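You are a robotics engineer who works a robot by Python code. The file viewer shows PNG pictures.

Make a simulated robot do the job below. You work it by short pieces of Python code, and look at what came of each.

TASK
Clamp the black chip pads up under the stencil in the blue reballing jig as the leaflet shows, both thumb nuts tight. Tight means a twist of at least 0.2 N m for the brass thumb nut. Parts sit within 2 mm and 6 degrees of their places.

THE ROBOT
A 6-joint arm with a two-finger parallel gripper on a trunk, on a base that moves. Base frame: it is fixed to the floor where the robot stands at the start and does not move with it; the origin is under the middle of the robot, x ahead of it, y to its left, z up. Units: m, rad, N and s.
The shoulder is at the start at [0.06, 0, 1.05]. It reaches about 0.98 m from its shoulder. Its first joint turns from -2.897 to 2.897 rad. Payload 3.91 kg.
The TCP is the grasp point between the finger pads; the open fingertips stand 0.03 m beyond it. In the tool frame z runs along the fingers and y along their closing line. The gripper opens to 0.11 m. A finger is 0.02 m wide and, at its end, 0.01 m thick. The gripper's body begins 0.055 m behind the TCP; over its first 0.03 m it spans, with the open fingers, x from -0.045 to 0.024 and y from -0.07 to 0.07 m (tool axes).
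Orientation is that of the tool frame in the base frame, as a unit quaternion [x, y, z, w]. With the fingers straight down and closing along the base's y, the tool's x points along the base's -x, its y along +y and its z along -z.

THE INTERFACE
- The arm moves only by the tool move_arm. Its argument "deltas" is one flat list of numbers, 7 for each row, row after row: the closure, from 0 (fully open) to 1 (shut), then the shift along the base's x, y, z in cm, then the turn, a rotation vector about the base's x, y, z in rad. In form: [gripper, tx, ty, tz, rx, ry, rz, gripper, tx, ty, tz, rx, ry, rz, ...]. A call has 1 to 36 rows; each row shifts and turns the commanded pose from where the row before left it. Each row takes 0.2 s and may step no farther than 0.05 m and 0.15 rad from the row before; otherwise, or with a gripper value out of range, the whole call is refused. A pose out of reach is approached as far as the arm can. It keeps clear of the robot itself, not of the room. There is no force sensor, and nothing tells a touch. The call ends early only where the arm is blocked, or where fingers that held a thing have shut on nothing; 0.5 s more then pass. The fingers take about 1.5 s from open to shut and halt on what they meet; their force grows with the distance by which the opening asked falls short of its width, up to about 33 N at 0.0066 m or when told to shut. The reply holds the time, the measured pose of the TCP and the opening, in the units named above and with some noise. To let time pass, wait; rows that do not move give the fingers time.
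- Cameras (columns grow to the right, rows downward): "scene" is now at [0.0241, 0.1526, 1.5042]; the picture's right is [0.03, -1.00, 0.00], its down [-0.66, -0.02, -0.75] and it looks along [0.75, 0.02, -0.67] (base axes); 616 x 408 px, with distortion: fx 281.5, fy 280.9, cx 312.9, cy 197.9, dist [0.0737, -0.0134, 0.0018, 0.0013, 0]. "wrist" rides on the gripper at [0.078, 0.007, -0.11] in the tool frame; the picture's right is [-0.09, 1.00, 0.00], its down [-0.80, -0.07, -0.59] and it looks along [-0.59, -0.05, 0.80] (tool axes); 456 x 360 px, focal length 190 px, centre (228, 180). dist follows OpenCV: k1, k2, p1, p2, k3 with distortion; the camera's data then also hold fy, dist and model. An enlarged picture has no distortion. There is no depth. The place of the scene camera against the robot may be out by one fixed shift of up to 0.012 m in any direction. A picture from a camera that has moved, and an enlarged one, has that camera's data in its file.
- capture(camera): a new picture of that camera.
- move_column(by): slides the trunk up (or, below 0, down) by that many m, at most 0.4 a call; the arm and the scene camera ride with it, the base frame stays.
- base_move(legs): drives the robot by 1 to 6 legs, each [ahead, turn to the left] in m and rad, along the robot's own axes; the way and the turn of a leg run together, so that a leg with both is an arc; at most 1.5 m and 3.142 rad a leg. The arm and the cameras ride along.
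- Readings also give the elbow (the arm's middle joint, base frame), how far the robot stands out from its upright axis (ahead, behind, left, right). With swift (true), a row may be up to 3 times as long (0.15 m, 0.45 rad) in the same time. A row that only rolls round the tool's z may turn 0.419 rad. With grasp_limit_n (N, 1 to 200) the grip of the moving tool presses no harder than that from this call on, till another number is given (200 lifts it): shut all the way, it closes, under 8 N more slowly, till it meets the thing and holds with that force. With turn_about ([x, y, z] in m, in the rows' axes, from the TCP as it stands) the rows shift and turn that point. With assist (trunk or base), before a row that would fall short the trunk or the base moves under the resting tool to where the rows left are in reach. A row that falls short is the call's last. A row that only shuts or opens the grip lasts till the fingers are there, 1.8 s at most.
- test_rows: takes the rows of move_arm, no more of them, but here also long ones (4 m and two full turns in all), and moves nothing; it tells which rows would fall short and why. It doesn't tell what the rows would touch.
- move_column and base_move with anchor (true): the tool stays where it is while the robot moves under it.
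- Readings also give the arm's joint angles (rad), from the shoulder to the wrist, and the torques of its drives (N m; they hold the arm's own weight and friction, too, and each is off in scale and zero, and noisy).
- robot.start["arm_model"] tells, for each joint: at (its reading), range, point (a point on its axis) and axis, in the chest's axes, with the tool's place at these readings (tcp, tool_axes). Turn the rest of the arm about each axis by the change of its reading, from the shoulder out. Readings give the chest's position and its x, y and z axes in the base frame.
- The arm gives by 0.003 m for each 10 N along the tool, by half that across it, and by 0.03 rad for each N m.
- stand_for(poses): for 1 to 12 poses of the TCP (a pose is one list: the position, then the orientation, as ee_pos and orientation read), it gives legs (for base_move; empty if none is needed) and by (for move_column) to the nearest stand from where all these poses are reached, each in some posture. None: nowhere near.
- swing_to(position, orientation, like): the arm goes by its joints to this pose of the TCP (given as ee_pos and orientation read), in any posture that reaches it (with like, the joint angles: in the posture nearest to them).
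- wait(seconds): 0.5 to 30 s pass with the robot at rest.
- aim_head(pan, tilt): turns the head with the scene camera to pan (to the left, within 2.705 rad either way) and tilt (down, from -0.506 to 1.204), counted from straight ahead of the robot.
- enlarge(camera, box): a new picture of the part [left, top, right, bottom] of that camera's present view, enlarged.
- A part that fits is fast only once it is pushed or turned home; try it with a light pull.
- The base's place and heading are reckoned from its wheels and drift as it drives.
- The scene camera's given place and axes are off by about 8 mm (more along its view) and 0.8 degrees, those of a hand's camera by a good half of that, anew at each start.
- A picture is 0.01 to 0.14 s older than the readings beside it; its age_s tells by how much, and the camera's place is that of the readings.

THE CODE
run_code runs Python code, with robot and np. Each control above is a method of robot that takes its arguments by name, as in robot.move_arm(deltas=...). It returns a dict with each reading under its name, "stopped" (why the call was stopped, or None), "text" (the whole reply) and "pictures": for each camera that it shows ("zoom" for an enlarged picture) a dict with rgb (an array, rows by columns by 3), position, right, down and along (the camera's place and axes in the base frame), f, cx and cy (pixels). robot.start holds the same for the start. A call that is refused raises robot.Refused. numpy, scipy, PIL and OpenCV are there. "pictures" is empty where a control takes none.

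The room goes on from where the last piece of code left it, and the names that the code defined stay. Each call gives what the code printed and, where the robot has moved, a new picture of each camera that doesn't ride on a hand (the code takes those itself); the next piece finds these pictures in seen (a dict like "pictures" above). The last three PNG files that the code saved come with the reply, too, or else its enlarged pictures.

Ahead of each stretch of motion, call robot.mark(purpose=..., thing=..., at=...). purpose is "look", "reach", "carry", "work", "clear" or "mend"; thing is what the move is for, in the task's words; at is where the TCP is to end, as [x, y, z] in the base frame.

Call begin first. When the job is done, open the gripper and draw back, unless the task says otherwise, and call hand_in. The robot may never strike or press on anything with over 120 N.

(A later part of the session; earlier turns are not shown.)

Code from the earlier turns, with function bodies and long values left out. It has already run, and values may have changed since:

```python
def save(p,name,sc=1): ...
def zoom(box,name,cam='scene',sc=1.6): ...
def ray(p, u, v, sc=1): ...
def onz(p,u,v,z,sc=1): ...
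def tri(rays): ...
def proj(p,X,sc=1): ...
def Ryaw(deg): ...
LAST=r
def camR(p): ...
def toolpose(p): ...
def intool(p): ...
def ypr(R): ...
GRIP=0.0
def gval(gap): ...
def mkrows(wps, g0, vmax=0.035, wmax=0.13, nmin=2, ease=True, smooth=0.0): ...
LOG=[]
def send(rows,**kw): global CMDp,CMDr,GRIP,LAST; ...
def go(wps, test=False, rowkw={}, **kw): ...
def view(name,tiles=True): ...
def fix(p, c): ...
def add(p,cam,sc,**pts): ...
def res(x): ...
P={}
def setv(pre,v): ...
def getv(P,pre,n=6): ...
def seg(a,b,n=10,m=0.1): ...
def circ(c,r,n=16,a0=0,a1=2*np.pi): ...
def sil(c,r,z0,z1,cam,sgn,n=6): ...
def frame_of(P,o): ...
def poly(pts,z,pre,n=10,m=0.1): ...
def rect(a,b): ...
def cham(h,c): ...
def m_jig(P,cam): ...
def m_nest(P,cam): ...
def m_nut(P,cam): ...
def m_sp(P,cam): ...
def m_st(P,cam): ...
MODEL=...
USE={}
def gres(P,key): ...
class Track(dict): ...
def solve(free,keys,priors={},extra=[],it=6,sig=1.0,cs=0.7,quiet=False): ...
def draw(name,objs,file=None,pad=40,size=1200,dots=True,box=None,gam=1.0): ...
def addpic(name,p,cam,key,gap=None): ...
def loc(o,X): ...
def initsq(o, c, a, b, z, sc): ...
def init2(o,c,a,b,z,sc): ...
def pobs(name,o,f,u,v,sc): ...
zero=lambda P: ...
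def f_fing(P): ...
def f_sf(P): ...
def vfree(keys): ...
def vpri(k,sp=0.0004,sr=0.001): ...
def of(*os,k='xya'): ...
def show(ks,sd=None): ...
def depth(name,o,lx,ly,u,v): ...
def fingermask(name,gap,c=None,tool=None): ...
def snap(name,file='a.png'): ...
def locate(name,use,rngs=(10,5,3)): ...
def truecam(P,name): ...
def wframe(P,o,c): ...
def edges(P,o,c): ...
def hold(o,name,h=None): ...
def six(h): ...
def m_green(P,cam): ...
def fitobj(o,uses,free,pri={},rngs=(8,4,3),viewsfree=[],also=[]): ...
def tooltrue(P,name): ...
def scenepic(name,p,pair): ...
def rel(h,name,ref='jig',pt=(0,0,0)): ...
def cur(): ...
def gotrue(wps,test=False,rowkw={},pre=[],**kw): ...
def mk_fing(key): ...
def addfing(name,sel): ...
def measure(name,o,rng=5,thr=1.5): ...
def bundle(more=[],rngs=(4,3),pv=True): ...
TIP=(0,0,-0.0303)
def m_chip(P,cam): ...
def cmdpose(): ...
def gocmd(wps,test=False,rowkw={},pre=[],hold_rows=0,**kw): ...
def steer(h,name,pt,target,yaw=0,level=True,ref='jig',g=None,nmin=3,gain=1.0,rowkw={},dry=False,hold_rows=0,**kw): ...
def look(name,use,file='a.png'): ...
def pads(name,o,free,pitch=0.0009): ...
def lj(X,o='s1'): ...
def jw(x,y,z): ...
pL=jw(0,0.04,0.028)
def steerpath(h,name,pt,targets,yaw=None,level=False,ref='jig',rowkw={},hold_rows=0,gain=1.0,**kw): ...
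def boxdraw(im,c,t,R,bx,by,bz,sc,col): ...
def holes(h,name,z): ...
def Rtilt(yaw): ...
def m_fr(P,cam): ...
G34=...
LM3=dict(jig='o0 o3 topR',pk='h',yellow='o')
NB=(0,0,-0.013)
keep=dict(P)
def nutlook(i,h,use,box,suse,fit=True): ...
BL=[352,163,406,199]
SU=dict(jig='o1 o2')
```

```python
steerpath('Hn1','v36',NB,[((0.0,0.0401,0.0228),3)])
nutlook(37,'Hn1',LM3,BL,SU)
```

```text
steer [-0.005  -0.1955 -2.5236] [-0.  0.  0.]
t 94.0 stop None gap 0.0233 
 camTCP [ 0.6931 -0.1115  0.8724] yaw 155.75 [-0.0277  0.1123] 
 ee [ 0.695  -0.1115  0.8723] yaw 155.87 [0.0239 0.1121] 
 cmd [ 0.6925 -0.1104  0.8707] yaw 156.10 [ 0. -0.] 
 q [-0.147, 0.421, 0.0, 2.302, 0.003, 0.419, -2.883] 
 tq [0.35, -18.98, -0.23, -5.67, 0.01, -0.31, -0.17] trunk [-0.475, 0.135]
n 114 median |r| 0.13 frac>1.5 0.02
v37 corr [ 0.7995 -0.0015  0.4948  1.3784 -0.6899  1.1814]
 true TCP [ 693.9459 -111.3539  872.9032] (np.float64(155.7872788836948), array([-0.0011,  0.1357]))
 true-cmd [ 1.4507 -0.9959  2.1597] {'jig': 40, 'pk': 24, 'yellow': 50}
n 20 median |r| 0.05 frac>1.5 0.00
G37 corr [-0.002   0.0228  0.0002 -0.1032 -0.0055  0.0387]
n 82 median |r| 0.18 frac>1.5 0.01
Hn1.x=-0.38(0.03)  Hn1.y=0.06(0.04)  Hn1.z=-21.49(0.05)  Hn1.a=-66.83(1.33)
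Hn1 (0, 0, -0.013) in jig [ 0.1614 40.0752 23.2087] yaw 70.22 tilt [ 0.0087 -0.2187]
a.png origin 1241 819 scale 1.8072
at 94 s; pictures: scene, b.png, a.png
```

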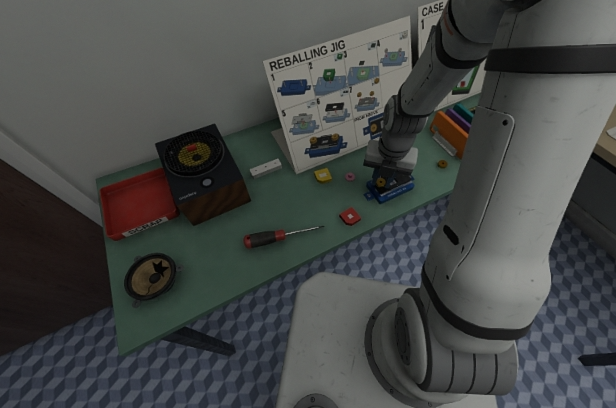

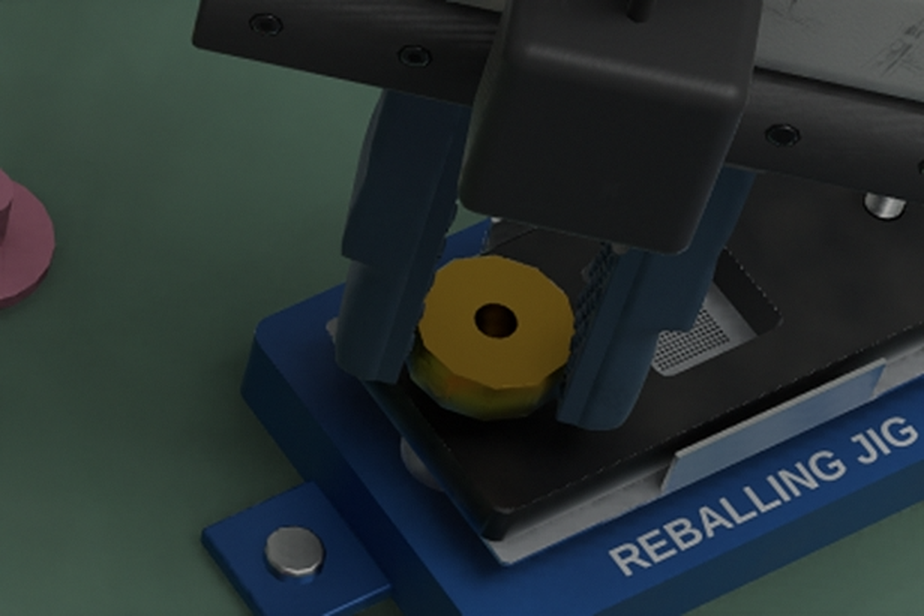

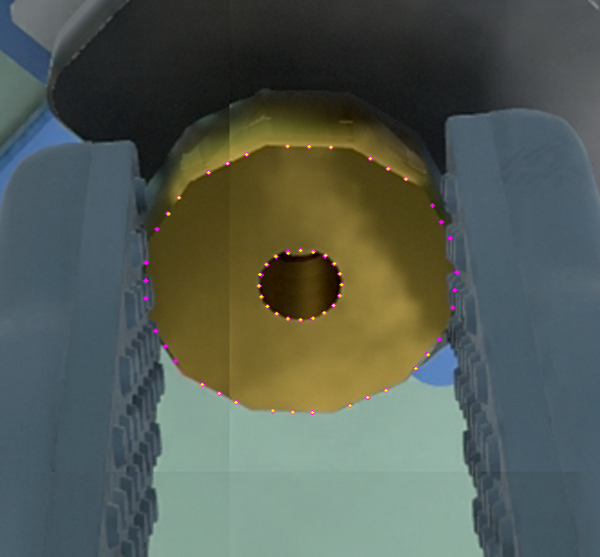

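```python
steerpath('Hn1','v37',NB,[((0.0001,0.0400,0.0207),3)])
nutlook(38,'Hn1',LM3,BL,SU)
```

```text
steer [-0.034  -0.0909 -2.5087] [-0. -0.  0.]
t 94.8 stop None gap 0.0232 
 camTCP [ 0.6931 -0.1115  0.8724] yaw 155.76 [0.0391 0.1251] 
 ee [ 0.695  -0.1115  0.8723] yaw 155.87 [0.136  0.0881] 
 cmd [ 0.6925 -0.1104  0.8682] yaw 156.10 [ 0. -0.] 
 q [-0.145, 0.421, 0.0, 2.302, 0.003, 0.417, -2.885] 
 tq [0.64, -14.24, -0.44, -4.4, -0.06, -0.32, -0.08] trunk [-0.475, 0.135]
n 114 median |r| 0.11 frac>1.5 0.03
v38 corr [ 0.6092 -0.0804 -0.5973  0.5684 -0.13    1.1677]
 true TCP [ 693.7819 -111.5116  871.8401] (np.float64(155.78940661685115), array([0.0336, 0.1021]))
 true-cmd [ 1.3206 -1.0628  3.6052] {'jig': 40, 'pk': 24, 'yellow': 50}
n 20 median |r| 0.06 frac>1.5 0.00
G38 corr [ 0.0013  0.025  -0.0006 -0.1344  0.0063  0.0388]
n 82 median |r| 0.24 frac>1.5 0.00
Hn1.x=-0.34(0.03)  Hn1.y=0.02(0.04)  Hn1.z=-21.76(0.05)  Hn1.a=-67.19(1.37)
Hn1 (0, 0, -0.013) in jig [-0.0341 40.0098 21.8824] yaw 69.86 tilt [-0.0134 -0.1758]
a.png origin 1241 819 scale 1.8072
at 95 s; pictures: scene, b.png, a.png
```

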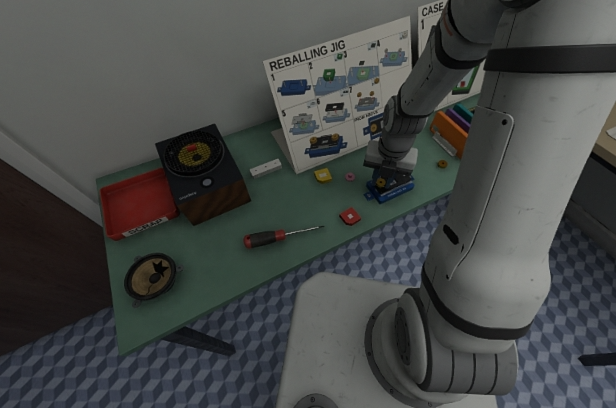

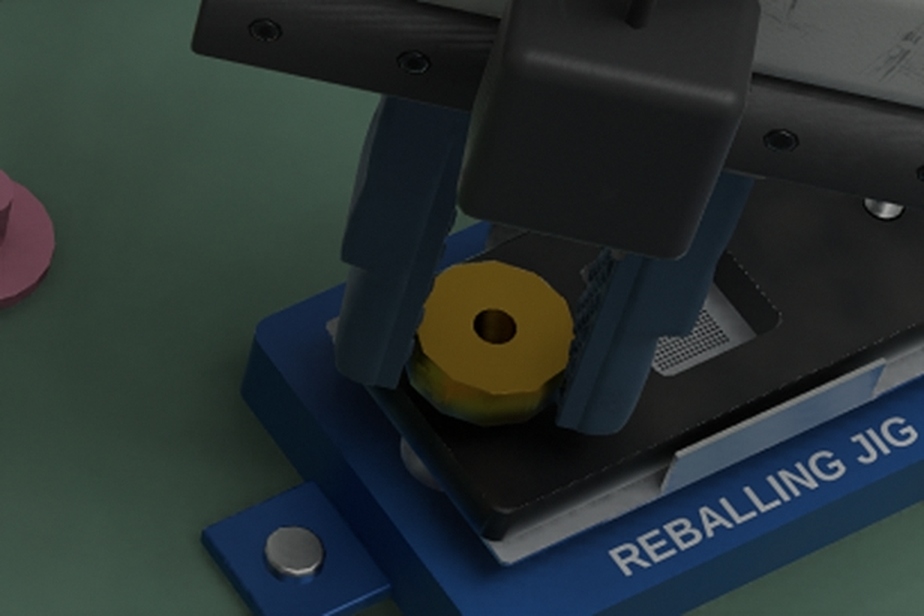

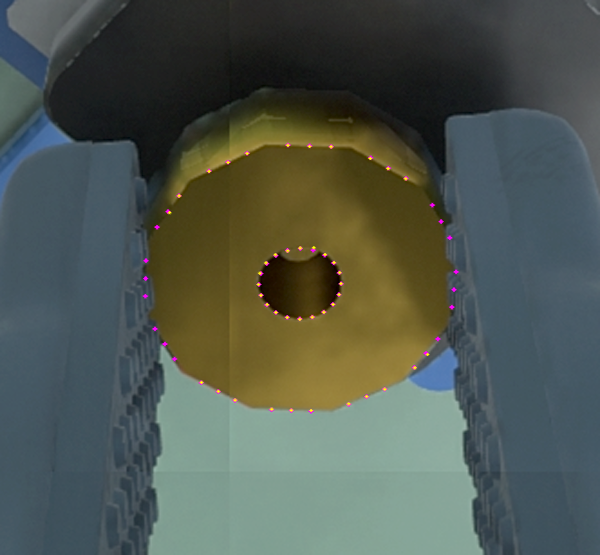

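```python
def turnrows(deg,dz=0,dxy=(0,0),g=None,wmax=0.40):
    g=GRIP if g is None else g; a=np.radians(deg); s=np.sign(a); a=abs(a)
    if a<=0.6:
        n=max(2,int(np.ceil(a/0.1))); return [[g,dxy[0]*100/n,dxy[1]*100/n,dz*100/n,0,0,s*a/n]]*n
    n=int(np.ceil((a-0.28)/wmax)); e=[g,dxy[0]*50,dxy[1]*50,dz*50,0,0,s*0.14]
    return [e]+[[g,0,0,0,0,0,s*(a-0.28)/n]]*n+[e]
robot.mark(purpose='work',thing='brass thumb nut',at=[pL[0],pL[1],0.868])
send(turnrows(-180,dz=-0.0002,dxy=(0.0004,0)))
LM4=dict(jig='o2 topR',red='o',n1='',n2='h',pk='h');LM4.pop('n1')
nutlook(39,'Hn1',LM4,BL,SU)
```

```text
t 97.2 stop None gap 0.0232 
 camTCP [ 0.6949 -0.1115  0.8721] yaw -23.98 [ 0.1355 -0.0436] 
 ee [ 0.6958 -0.1113  0.8711] yaw -24.01 [ 0.0883 -0.1359] 
 cmd [ 0.6929 -0.1104  0.868 ] yaw -23.90 [-0.  0.] 
 q [-0.148, 0.422, 0.0, 2.3, -0.007, 0.417, 0.267] 
 tq [-0.05, -15.15, -0.38, -2.51, 0.31, 0.18, -0.04] trunk [-0.475, 0.135]
n 60 median |r| 0.19 frac>1.5 0.00
v39 corr [-0.4794 -0.0092 -0.7373 -2.022   0.1587  9.7768]
 true TCP [ 694.3583 -111.6087  871.3541] (np.float64(-23.454962311268037), array([ 0.1147, -0.2139]))
 true-cmd [ 1.497  -1.1599  3.3193] {'jig': 15, 'red': 22, 'n2': 0, 'pk': 23}
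n 20 median |r| 0.08 frac>1.5 0.00
G39 corr [-0.0361  0.0347  0.0082 -0.1806 -0.1863  0.0261]
n 81 median |r| 0.25 frac>1.5 0.05
Hn1.x=-0.41(0.22)  Hn1.y=-0.00(0.04)  Hn1.z=-21.61(0.33)  Hn1.a=-65.73(1.57)
Hn1 (0, 0, -0.013) in jig [-0.0515 40.02   21.5406] yaw -107.92 tilt [-0.0923  0.3285]
a.png origin 1241 819 scale 1.8072
at 97 s; pictures: scene, b.png, a.png
```

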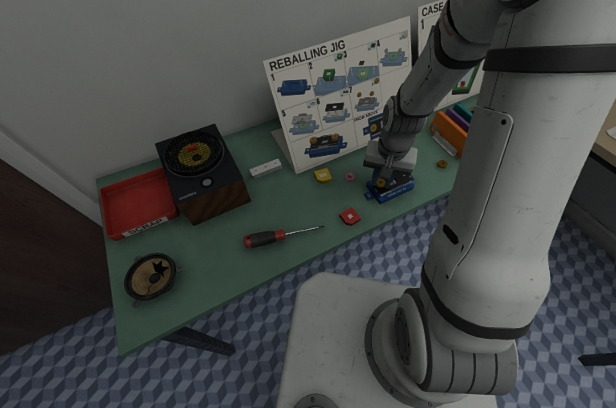

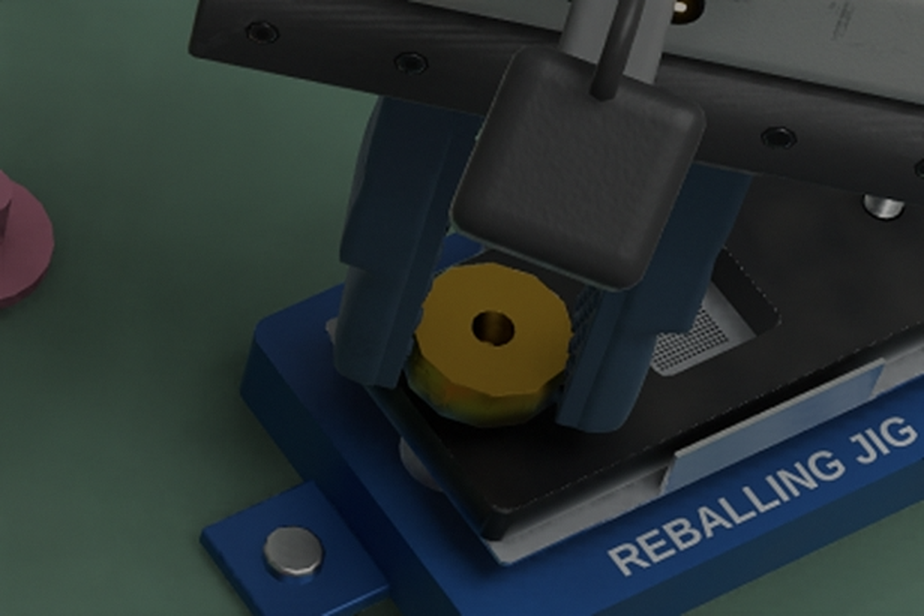

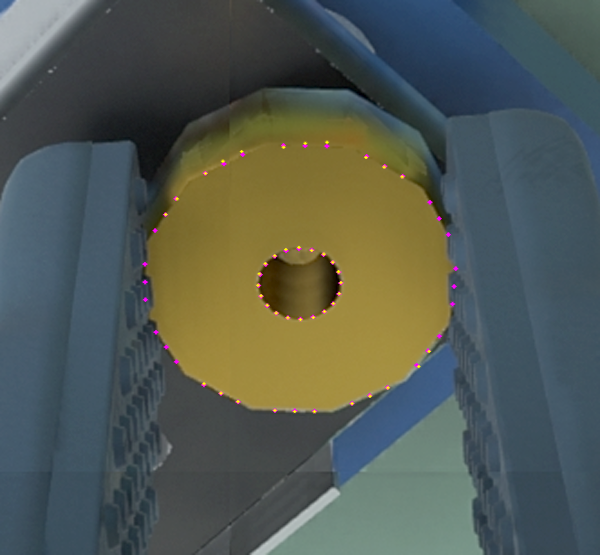

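```python
for o,p in (('NL',jw(0,P['ps'],0.0345)),('NR',jw(0,-P['ps'],0.035))):
    P.update({o+'.x':p[0],o+'.y':p[1],o+'.z':p[2],o+'.a':0});MODEL[o]=m_nut
NG=[100]
def nutz(o,box,su,name=None,guess=0,file='b.png'):
    if name is None:
        NG[0]+=1;name='G%d'%NG[0];G=zoom(box,file,sc=1.5);addpic(name,G,'s',name);vpri(name);locate(name,su,rngs=(4,3))
    P[o+'.z']+=guess;USE[(name,o)]='h'
    for rng in (4,2): measure(name,o,rng);solve([o+'.z'],[(name,o)],quiet=True)
    r=gres(P,(name,o));b=(P[o+'.z']-0.013-P['jig.z'])*1000;print(name,'nut bottom above jig %.2f'%b,len(r),np.round(np.median(abs(r)),2));return b
nutz('NL',BL,SU,'G38');nutz('NL',BL,SU,'G39')
send(turnrows(-150,dz=0.0005,dxy=(0.0003,-0.0002)))
nutz('NL',BL,SU,guess=-0.0004,file='a.png')
GO=gval(0.033)
send([[GO,0,0,0,0,0,0]]+turnrows(330,dz=0.0005,g=GO))
nutz('NL',BL,SU)
look('v40',LM3,None);rel('Hand','v40','NL',TIP);
```

```text
G38 nut bottom above jig 21.82 20 0.23
G39 nut bottom above jig 21.33 20 0.18
t 99.3 stop None gap 0.0232 
 camTCP [ 0.6933 -0.1114  0.8715] yaw -173.83 [-0.056  -0.0291] 
 ee [ 0.6963 -0.1114  0.8713] yaw -173.69 [-0.1145 -0.0063] 
 cmd [ 0.6932 -0.1106  0.8685] yaw -173.90 [ 0. -0.] 
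 q [-0.147, 0.424, 0.0, 2.3, 0.0, 0.417, 2.873] 
 tq [0.57, -16.42, -0.31, -4.56, 0.02, -0.24, -0.07] trunk [-0.475, 0.135]
n 18 median |r| 0.06 frac>1.5 0.00
G101 corr [-0.0092  0.0339  0.0018 -0.1586 -0.0417  0.0531]
G101 nut bottom above jig 20.95 20 0.19
t 103.4 stop None gap 0.0331 
 camTCP [ 0.6935 -0.1109  0.8685] yaw 156.24 [-0.1905 -0.215 ] 
 ee [ 0.6949 -0.1109  0.8709] yaw 156.35 [-0.047  -0.2243] 
 cmd [ 0.6932 -0.1106  0.869 ] yaw 156.10 [ 0. -0.] 
 q [-0.15, 0.426, 0.0, 2.299, -0.012, 0.417, -2.873] 
 tq [0.58, -17.16, -0.4, -4.63, -0.11, -0.14, -0.1] trunk [-0.475, 0.135]
n 20 median |r| 0.06 frac>1.5 0.00
G102 corr [-0.0033  0.0211  0.0005 -0.1035 -0.01    0.0518]
G102 nut bottom above jig 20.99 20 0.15
n 114 median |r| 0.10 frac>1.5 0.02
v40 corr [ 1.1007 -0.6156  1.6969  0.5302 -0.7997 -7.4945]
 true TCP [ 694.6156 -111.372   870.1848] (np.float64(155.77189331835237), array([-0.1594, -0.2388]))
 true-cmd [ 1.4543 -0.7232  1.1499] {'jig': 40, 'pk': 24, 'yellow': 50}
Hand (0, 0, -0.0303) in NL [ 0.4005  0.127  -9.3012] yaw 155.77 tilt [0.1594 0.2388]
at 103 s; pictures: scene, a.png, b.png
```

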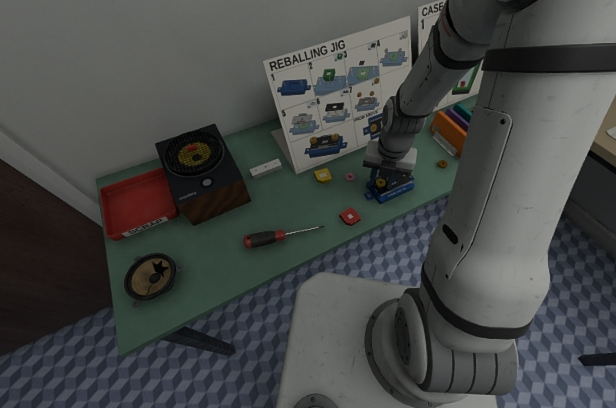

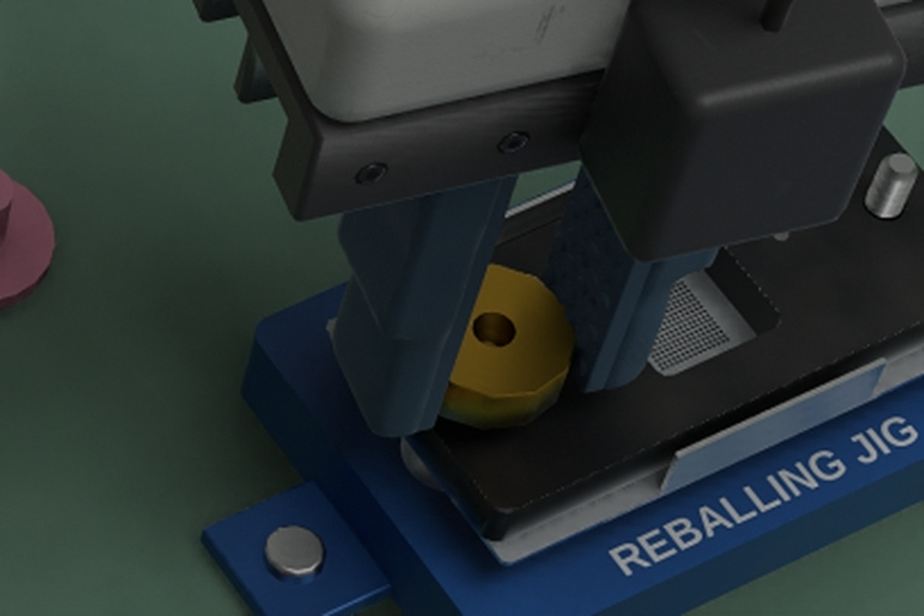

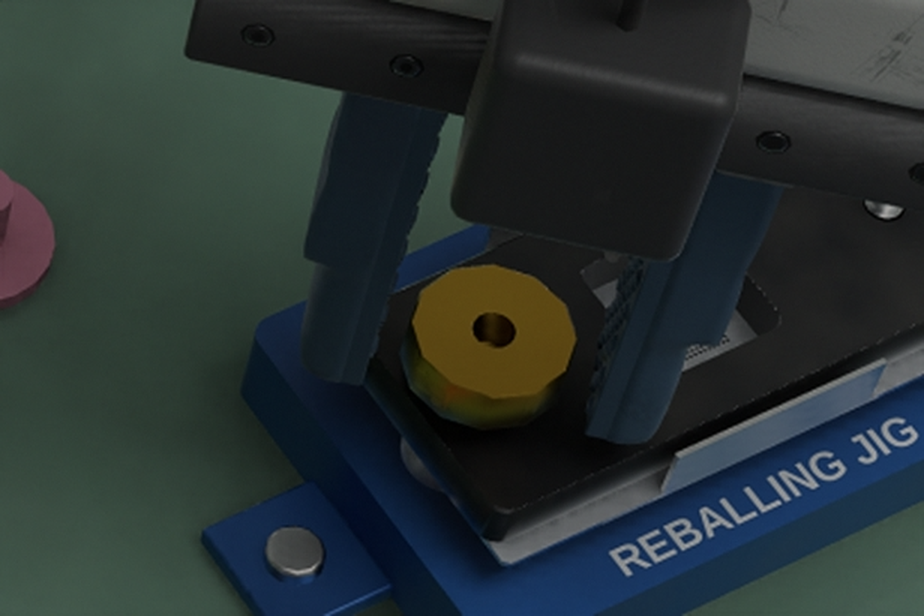

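```python
def stroke(o,box,su,deg=330,dxy=(0,0)):
    r=send([[1,0,0,0,0,0,0]]+turnrows(-deg,dz=-deg/360*0.001,g=1,dxy=dxy))
    return r,nutz(o,box,su,guess=-deg/360*0.001)
def back(deg=330,dz=0,dxy=(0,0)): return send([[GO,0,0,0,0,0,0]]+turnrows(deg,dz=dz,g=GO,dxy=dxy))
robot.mark(purpose='work',thing='brass thumb nut',at=[pL[0],pL[1],0.8675])
for i in range(2):
    r,b=stroke('NL',BL,SU)
    if r['stopped'] or abs(r['joint torques'][6]+0.09)>0.15: break
    back(dz=0.0001)
```

```text
t 107.7 stop None gap 0.0247 
 camTCP [ 0.693  -0.1112  0.869 ] yaw -173.92 [-0.0751  0.0474] 
 ee [ 0.6955 -0.1122  0.8704] yaw -173.93 [-0.0061  0.1144] 
 cmd [ 0.6932 -0.1106  0.8681] yaw -173.90 [ 0. -0.] 
 q [-0.145, 0.429, 0.0, 2.3, 0.005, 0.414, 2.869] 
 tq [0.68, -18.11, -0.39, -5.28, 0.11, -0.16, -0.08] trunk [-0.475, 0.135]
n 18 median |r| 0.05 frac>1.5 0.00
G103 corr [-0.0005  0.0261 -0.0002 -0.1429 -0.0117  0.005 ]
G103 nut bottom above jig 19.97 20 0.2
t 111.8 stop None gap 0.033 
 camTCP [ 0.6943 -0.1123  0.87  ] yaw 156.25 [-0.1547 -0.2831] 
 ee [ 0.6961 -0.1115  0.8698] yaw 156.35 [-0.0704 -0.3364] 
 cmd [ 0.6932 -0.1106  0.8682] yaw 156.10 [ 0. -0.] 
 q [-0.15, 0.428, 0.0, 2.299, -0.01, 0.415, -2.873] 
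 tq [0.5, -17.05, -0.35, -5.29, -0.16, -0.1, -0.09] trunk [-0.475, 0.135]
t 116.3 stop None gap 0.0247 
 camTCP [ 0.6925 -0.1107  0.8686] yaw -173.91 [ 0.1286 -0.0424] 
 ee [ 0.6944 -0.1118  0.8687] yaw -173.81 [0.1082 0.1206] 
 cmd [ 0.6932 -0.1106  0.8673] yaw -173.90 [ 0. -0.] 
 q [-0.147, 0.429, 0.0, 2.302, 0.002, 0.408, 2.873] 
 tq [0.61, -17.88, -0.33, -5.14, -0.17, -0.41, -0.03] trunk [-0.475, 0.135]
n 18 median |r| 0.06 frac>1.5 0.00
G104 corr [ 0.0003  0.0296 -0.0005 -0.1453  0.0009  0.0344]
G104 nut bottom above jig 19.10 20 0.18
t 120.3 stop None gap 0.0329 
 camTCP [ 0.6945 -0.1112  0.8681] yaw 156.39 [-0.1468 -0.2462] 
 ee [ 0.6956 -0.112   0.8694] yaw 156.35 [-0.047  -0.2243] 
 cmd [ 0.6932 -0.1106  0.8674] yaw 156.10 [ 0. -0.] 
 q [-0.148, 0.431, 0.0, 2.299, -0.009, 0.414, -2.878] 
 tq [0.88, -18.11, -0.36, -5.19, 0.03, 0.04, -0.04] trunk [-0.475, 0.135]
at 120 s; pictures: scene, b.png
```

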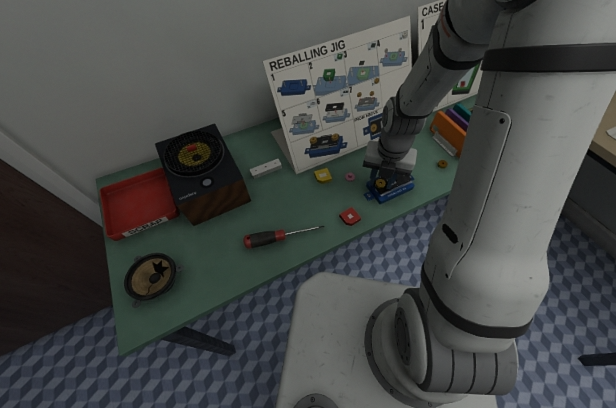

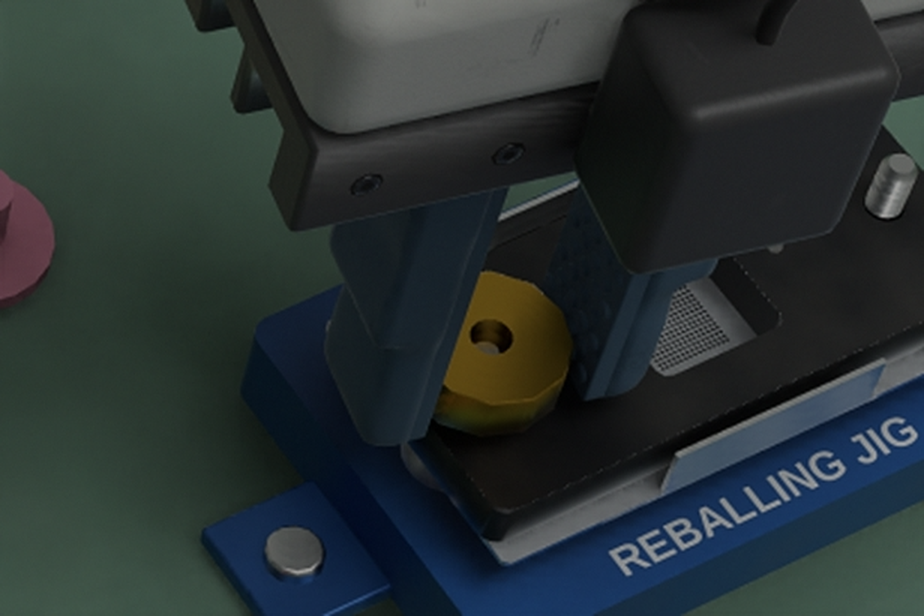

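```python
r,b=stroke('NL',BL,SU,deg=270)
if not r['stopped'] and abs(r['joint torques'][6]+0.08)<0.12:
    r=send(turnrows(-60,dz=-0.00017));nutz('NL',BL,SU)
```

```text
t 124.5 stop None gap 0.0233 
 camTCP [ 0.6938 -0.1111  0.8667] yaw -113.78 [ 0.2274 -0.1706] 
 ee [ 0.6956 -0.1113  0.8672] yaw -113.67 [ 0.1586 -0.0332] 
 cmd [ 0.6932 -0.1106  0.8667] yaw -113.90 [0. 0.] 
 q [-0.147, 0.431, 0.0, 2.304, 0.0, 0.403, 1.826] 
 tq [0.59, -18.98, -0.38, -6.04, -0.06, -0.18, -0.16] trunk [-0.475, 0.135]
n 20 median |r| 0.04 frac>1.5 0.00
G105 corr [-0.0023  0.0338  0.0001 -0.1624 -0.0066  0.058 ]
numpy/_core/fromnumeric.py:3860: RuntimeWarning: Mean of empty slice.
  return _methods._mean(a, axis=axis, dtype=dtype,
numpy/_core/_methods.py:144: RuntimeWarning: invalid value encountered in scalar divide
  ret = ret.dtype.type(ret / rcount)
G105 nut bottom above jig 18.35 0 nan
t 126.3 stop None gap 0.0233 
 camTCP [ 0.6937 -0.1112  0.8688] yaw -173.58 [-0.0781 -0.1806] 
 ee [ 0.6957 -0.1113  0.867 ] yaw -173.46 [ 0.0065 -0.1144] 
 cmd [ 0.6932 -0.1106  0.8665] yaw -173.90 [ 0. -0.] 
 q [-0.148, 0.431, 0.0, 2.302, -0.007, 0.407, 2.878] 
 tq [0.7, -22.51, -0.31, -7.32, 0.1, -0.36, -0.16] trunk [-0.475, 0.135]
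n 19 median |r| 0.05 frac>1.5 0.00
G106 corr [ 0.0056  0.0343 -0.0018 -0.1661  0.034   0.0641]
G106 nut bottom above jig 18.12 20 0.22
at 126 s; pictures: scene, b.png
```

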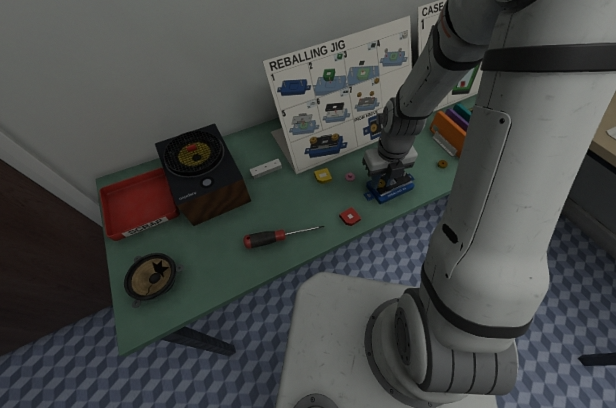

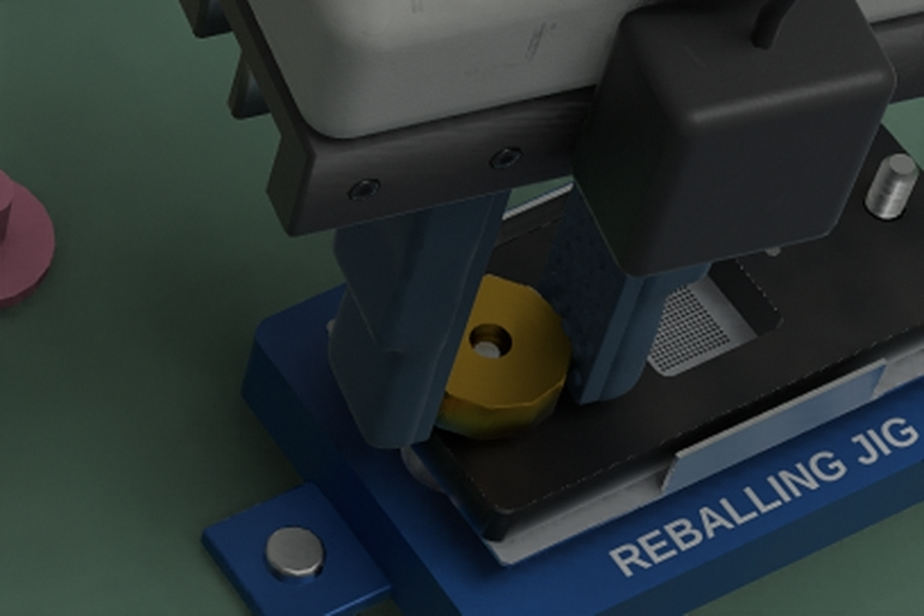

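```python
back(dz=0.0)
def nutang(o,name):
    # angle of the nut's flats against the hand, from the wrist picture
    z=robot.enlarge(camera='wrist',box=[197,130,273,190])['pictures']['zoom'];addpic(name,z,'w',name,LAST['finger_gap']);h='HN';MODEL[h]=m_nut
    P.update({h+'.x':0,h+'.y':0,h+'.z':-0.0212,h+'.a':0});USE[(name,h)]='h'
    for rng in (12,6,3): measure(name,h,rng);solve([h+'.x',h+'.y'],[(name,h)],quiet=True,cs=rng/3)
    USE[(name,h)]='o';best=[]
    for a in range(-15,15,2):
        P[h+'.a']=np.radians(a);measure(name,h,5);e=gres(P,(name,h));best.append((np.mean(np.minimum(abs(e-np.median(e)),2)),a))
    P[h+'.a']=np.radians(min(best)[1]);USE[(name,h)]=''
    for rng in (4,2): measure(name,h,rng);solve([h+'.x',h+'.y',h+'.a'],[(name,h)],quiet=True)
    print('nut against hand %.1f deg'%np.degrees(P[h+'.a']));draw(name,[h],'a.png',size=600,gam=0.7,pad=60)
r=send([[1,0,0,0,0,0,0]]+turnrows(-80,dz=-0.0004,g=1));nutz('NL',BL,SU,guess=-0.0002);nutang('NL','w1')
```

```text
t 131.2 stop None gap 0.0332 
 camTCP [ 0.694  -0.1102  0.8686] yaw 156.34 [-0.0717 -0.1369] 
 ee [ 0.6961 -0.1109  0.8675] yaw 156.35 [-0.047  -0.2243] 
 cmd [ 0.6932 -0.1106  0.8665] yaw 156.10 [ 0. -0.] 
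 q [-0.15, 0.431, 0.0, 2.3, -0.007, 0.41, -2.878] 
 tq [0.58, -17.5, -0.27, -5.11, -0.06, -0.07, -0.06] trunk [-0.475, 0.135]
t 133.2 stop None gap 0.0246 
 camTCP [ 0.6936 -0.1108  0.867 ] yaw 76.08 [-0.2578 -0.1698] 
 ee [ 0.6956 -0.1116  0.867 ] yaw 76.10 [-0.3415 -0.1217] 
 cmd [ 0.6932 -0.1106  0.8661] yaw 76.10 [-0. -0.] 
 q [-0.148, 0.435, 0.0, 2.299, -0.009, 0.412, -1.477] 
 tq [-0.58, -17.49, -0.41, -5.08, 0.21, -0.12, -0.03] trunk [-0.475, 0.135]
n 20 median |r| 0.07 frac>1.5 0.00
G107 corr [-0.0094  0.0192  0.002  -0.0894 -0.0384  0.0543]
G107 nut bottom above jig 19.35 3 0.23
nut against hand -6.9 deg
a.png origin 79 65 scale 2.0548
at 133 s; pictures: scene, b.png, a.png
```

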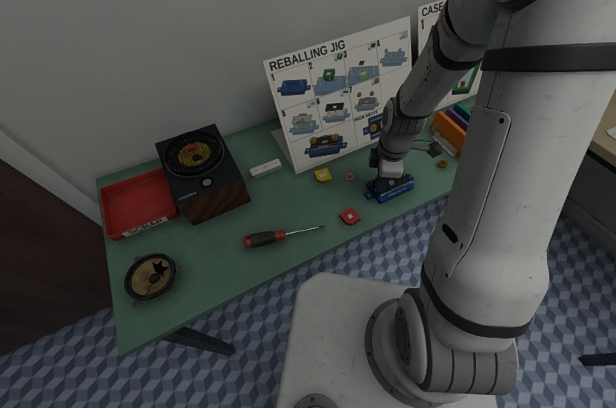

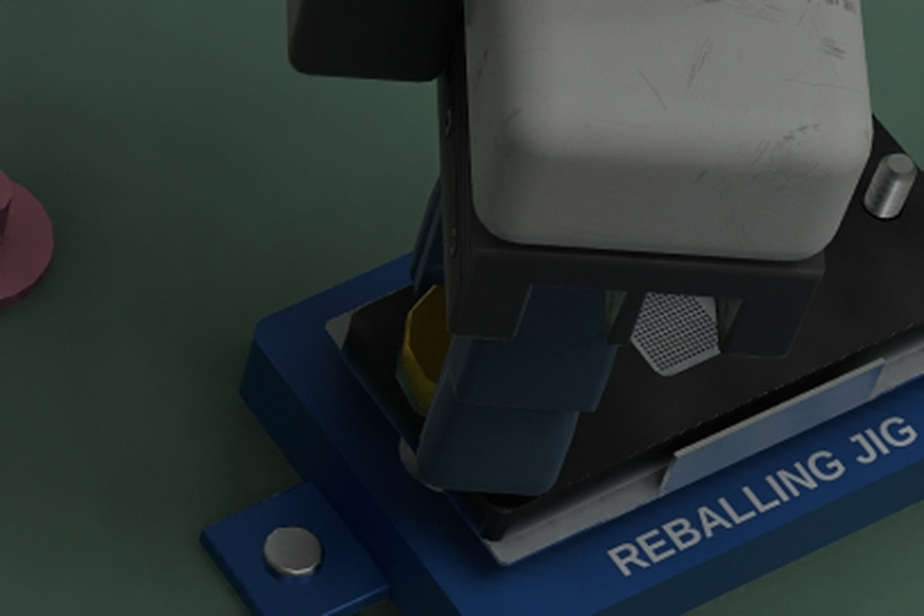

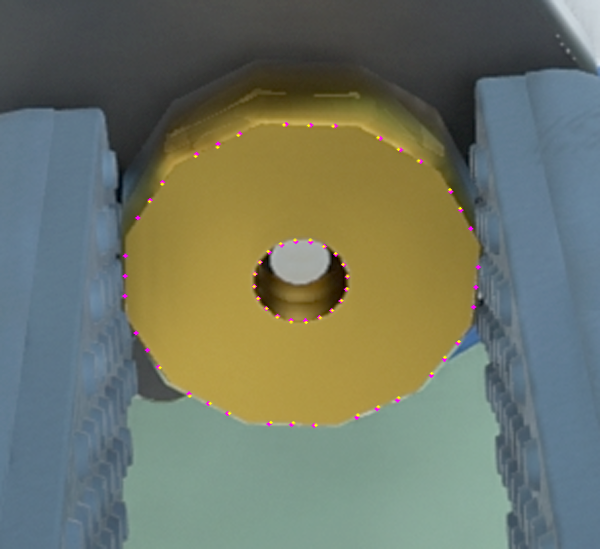

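```python
P['NL.z']=P['jig.z']+0.0309
for i in range(4):
    r=send(turnrows(-25,dz=-0.00005));nutang('NL','w2')
    if r['stopped'] or r['joint torques'][6]+0.08>0.12 or abs(np.degrees(P['HN.a'])+6.9)>3: break
```

```text
t 134.6 stop None gap 0.0246 
 camTCP [ 0.6934 -0.1116  0.8671] yaw 51.42 [-0.3395 -0.1157] 
 ee [ 0.6956 -0.1116  0.867 ] yaw 51.44 [-0.26   -0.2524] 
 cmd [ 0.6932 -0.1106  0.866 ] yaw 51.10 [-0. -0.] 
 q [-0.148, 0.435, 0.0, 2.299, -0.009, 0.415, -1.049] 
 tq [0.59, -17.46, -0.45, -4.89, -0.04, -0.16, -0.1] trunk [-0.475, 0.135]
nut against hand -7.8 deg
a.png origin 79 65 scale 2.0548
t 135.9 stop None gap 0.0236 
 camTCP [ 0.695  -0.1116  0.8674] yaw 26.24 [-0.2714 -0.0387] 
 ee [ 0.6956 -0.1114  0.8668] yaw 26.35 [-0.3085 -0.1899] 
 cmd [ 0.6932 -0.1106  0.866 ] yaw 26.10 [-0. -0.] 
 q [-0.148, 0.435, 0.0, 2.297, -0.007, 0.415, -0.609] 
 tq [-0.32, -17.21, -0.32, -4.82, 0.25, -0.12, -0.07] trunk [-0.475, 0.135]
nut against hand 6.1 deg
a.png origin 79 64 scale 2.0548
at 136 s; pictures: scene, a.png
```

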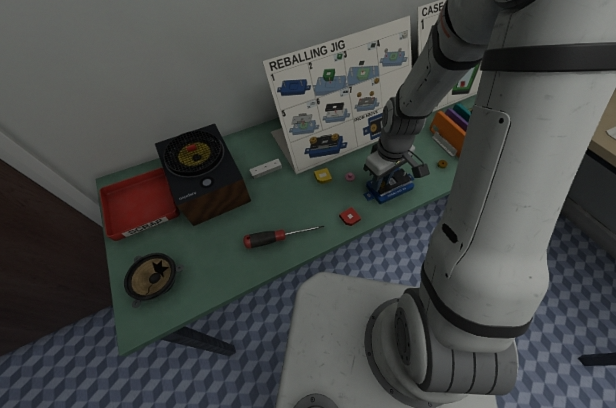

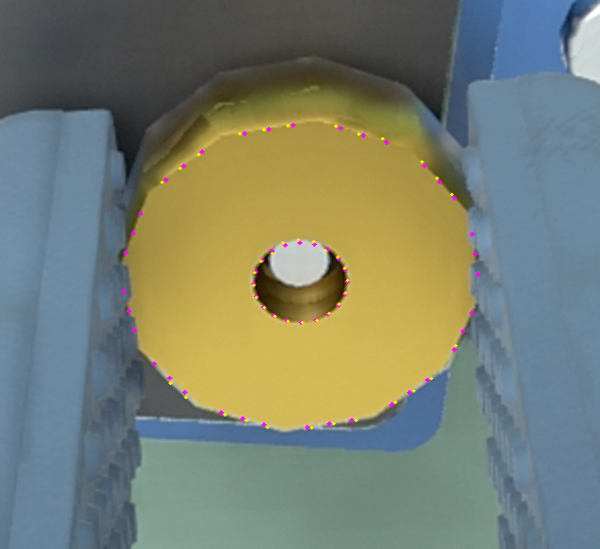

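```python
def step(deg,**kw):
    r=send(turnrows(-deg),**kw);nutang('NL','w2');y=ypr(cur()[1])[0]
    print('>>> tq7 %.2f  gap %.4f  nut angle %.1f  lag %.2f'%(r['joint torques'][6],r['finger_gap'],y+np.degrees(P['HN.a']),y-ypr(cmdpose()[1])[0]));return r
step(10,grasp_limit_n=200);
```

```text
t 136.6 stop None gap 0.0234 
 camTCP [ 0.6952 -0.1115  0.8665] yaw 16.68 [-0.3694 -0.0691] 
 ee [ 0.6957 -0.1114  0.8668] yaw 16.68 [-0.4537 -0.0665] 
 cmd [ 0.6932 -0.1106  0.866 ] yaw 16.10 [-0. -0.] 
 q [-0.148, 0.435, 0.0, 2.297, -0.005, 0.415, -0.445] 
 tq [0.64, -17.74, -0.38, -4.63, -0.09, -0.26, 0.02] trunk [-0.475, 0.135]
nut against hand 5.9 deg
a.png origin 79 64 scale 2.0548
>>> tq7 0.02  gap 0.0234  nut angle 22.6  lag 0.58
at 137 s; pictures: scene, a.png
```

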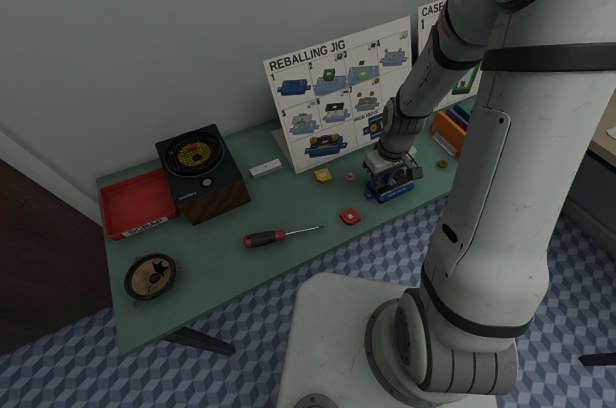

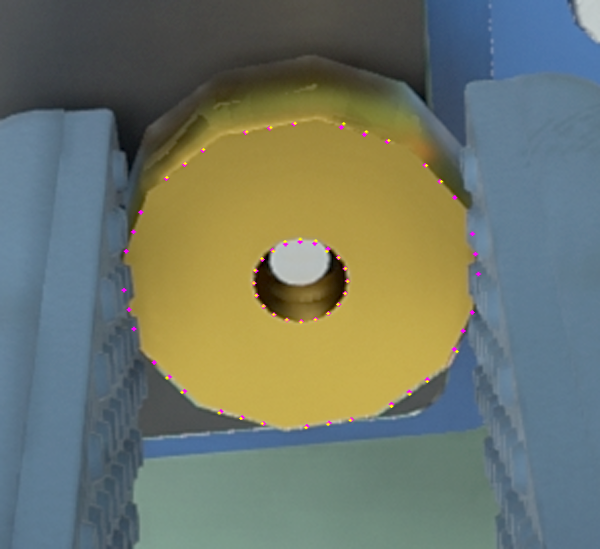

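```python
print('baseline',np.mean([L['r']['joint torques'][6] for L in LOG[:40]]),np.std([L['r']['joint torques'][6] for L in LOG[:40]]))
for i in range(4):
    r=step(12)
    if r['stopped'] or r['joint torques'][6]+0.095>0.30 or abs(np.degrees(P['HN.a'])-6)>4: break
```

```text
baseline -0.09675 0.03165339634225686
t 137.5 stop None gap 0.0234 
 camTCP [ 0.6941 -0.1116  0.8668] yaw 4.88 [-0.3104 -0.0219] 
 ee [ 0.6959 -0.1113  0.8668] yaw 4.93 [-0.3386 -0.1293] 
 cmd [ 0.6932 -0.1106  0.866 ] yaw 4.10 [-0.  0.] 
 q [-0.148, 0.435, 0.0, 2.297, -0.003, 0.415, -0.241] 
 tq [0.88, -17.15, -0.49, -4.88, 0.34, -0.02, 0.17] trunk [-0.475, 0.135]
nut against hand 6.6 deg
a.png origin 79 63 scale 2.0548
>>> tq7 0.17  gap 0.0234  nut angle 11.5  lag 0.78
t 138.4 stop None gap 0.0234 
 camTCP [ 0.6955 -0.1113  0.8674] yaw -6.76 [-0.3112  0.0218] 
 ee [ 0.696  -0.1114  0.8668] yaw -6.77 [-0.2288  0.0135] 
 cmd [ 0.6932 -0.1106  0.866 ] yaw -7.90 [-0.  0.] 
 q [-0.147, 0.435, 0.0, 2.297, -0.002, 0.415, -0.038] 
 tq [0.75, -17.19, -0.28, -3.06, 0.32, 0.47, 0.3] trunk [-0.475, 0.135]
nut against hand 7.5 deg
a.png origin 79 61 scale 2.0548
>>> tq7 0.30  gap 0.0234  nut angle 0.8  lag 1.14
at 138 s; pictures: scene, a.png
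```

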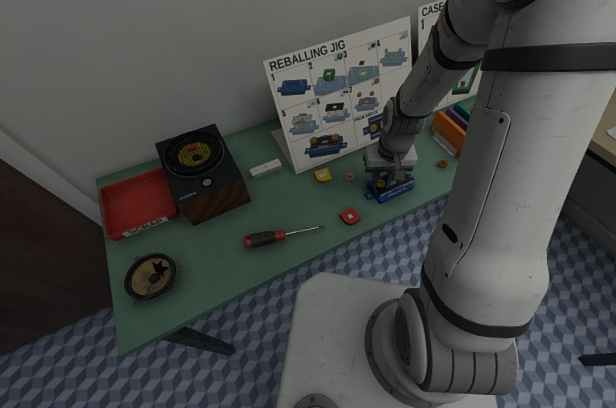

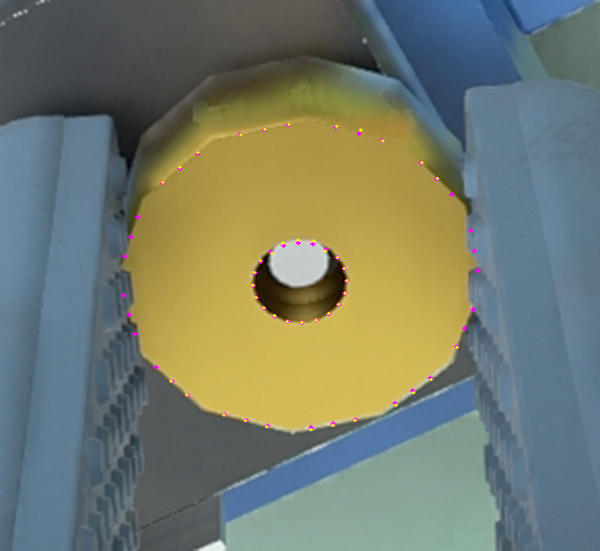

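```python
robot.mark(purpose='clear',thing='brass thumb nut',at=[pL[0],pL[1],0.867])
send([[gval(0.036),0,0,0,0,0,0]]);nutang('NL','w3');print('nut angle after release',ypr(cur()[1])[0]+np.degrees(P['HN.a']))
nutz('NL',BL,SU,file='c.png')
nx,ny,na=P['n2.x'],P['n2.y'],np.degrees(P['n2.a'])+60
OFF=np.array([0.0004,-0.0005,0.0010])
zN=P['nutz']-0.0075+0.0303
robot.mark(purpose='reach',thing='second brass thumb nut',at=[nx,ny,zN])
gocmd([([None,None,0.900],None,None),([nx,ny,0.892],na,gval(0.038)),([nx,ny,zN],na,gval(0.038))],rowkw=dict(vmax=0.022,wmax=0.14,smooth=0.6))
look('v41',dict(n2=''))
rel('Hand','v41','n2',TIP)
G41=zoom([357,150,453,214],'b.png',sc=1.8)
```

```text
t 139.1 stop None gap 0.0363 
 camTCP [ 0.6938 -0.1106  0.8672] yaw -7.86 [-0.2196 -0.0342] 
 ee [ 0.6946 -0.1111  0.8685] yaw -7.80 [-0.3507 -0.0909] 
 cmd [ 0.6932 -0.1106  0.866 ] yaw -7.90 [-0.  0.] 
 q [-0.147, 0.435, 0.0, 2.3, -0.003, 0.414, -0.019] 
 tq [0.63, -17.51, -0.32, -5.06, -0.03, 0.07, -0.06] trunk [-0.475, 0.135]
nut against hand 9.9 deg
a.png origin 79 70 scale 2.0548
nut angle after release 2.0412649668383356
n 19 median |r| 0.05 frac>1.5 0.00
G108 corr [-0.0049  0.0327  0.0007 -0.1541 -0.018   0.0621]
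G108 nut bottom above jig 17.81 20 0.25
t 143.0 stop None gap 0.0363 
 camTCP [ 0.757  -0.3206  0.8351] yaw 78.51 [-0.2491 -0.2566] 
 ee [ 0.7582 -0.319   0.8366] yaw 78.55 [-0.2661 -0.2177] 
 cmd [ 0.7563 -0.319   0.834 ] yaw 78.61 [ 0. -0.] 
 q [0.239, 0.698, 0.0, 1.874, -0.012, 0.571, -1.906] 
 tq [0.61, -25.15, -0.42, -5.89, -0.09, -0.1, -0.05] trunk [-0.475, 0.135]
n 56 median |r| 0.17 frac>1.5 0.00
v41 corr [-0.1213  0.8965  0.7713  0.2443  0.0198  0.0186]
 true TCP [ 757.0078 -319.7197  835.8401] (np.float64(78.47427483474378), array([-0.2633, -0.2981]))
 true-cmd [ 0.7496 -0.7334  1.8149] {'n2': 56}
Hand (0, 0, -0.0303) in n2 [ 0.0754 -0.4376 -6.6843] yaw 59.96 tilt [0.3443 0.1991]
at 143 s; pictures: scene, c.png, a.png, b.png
```

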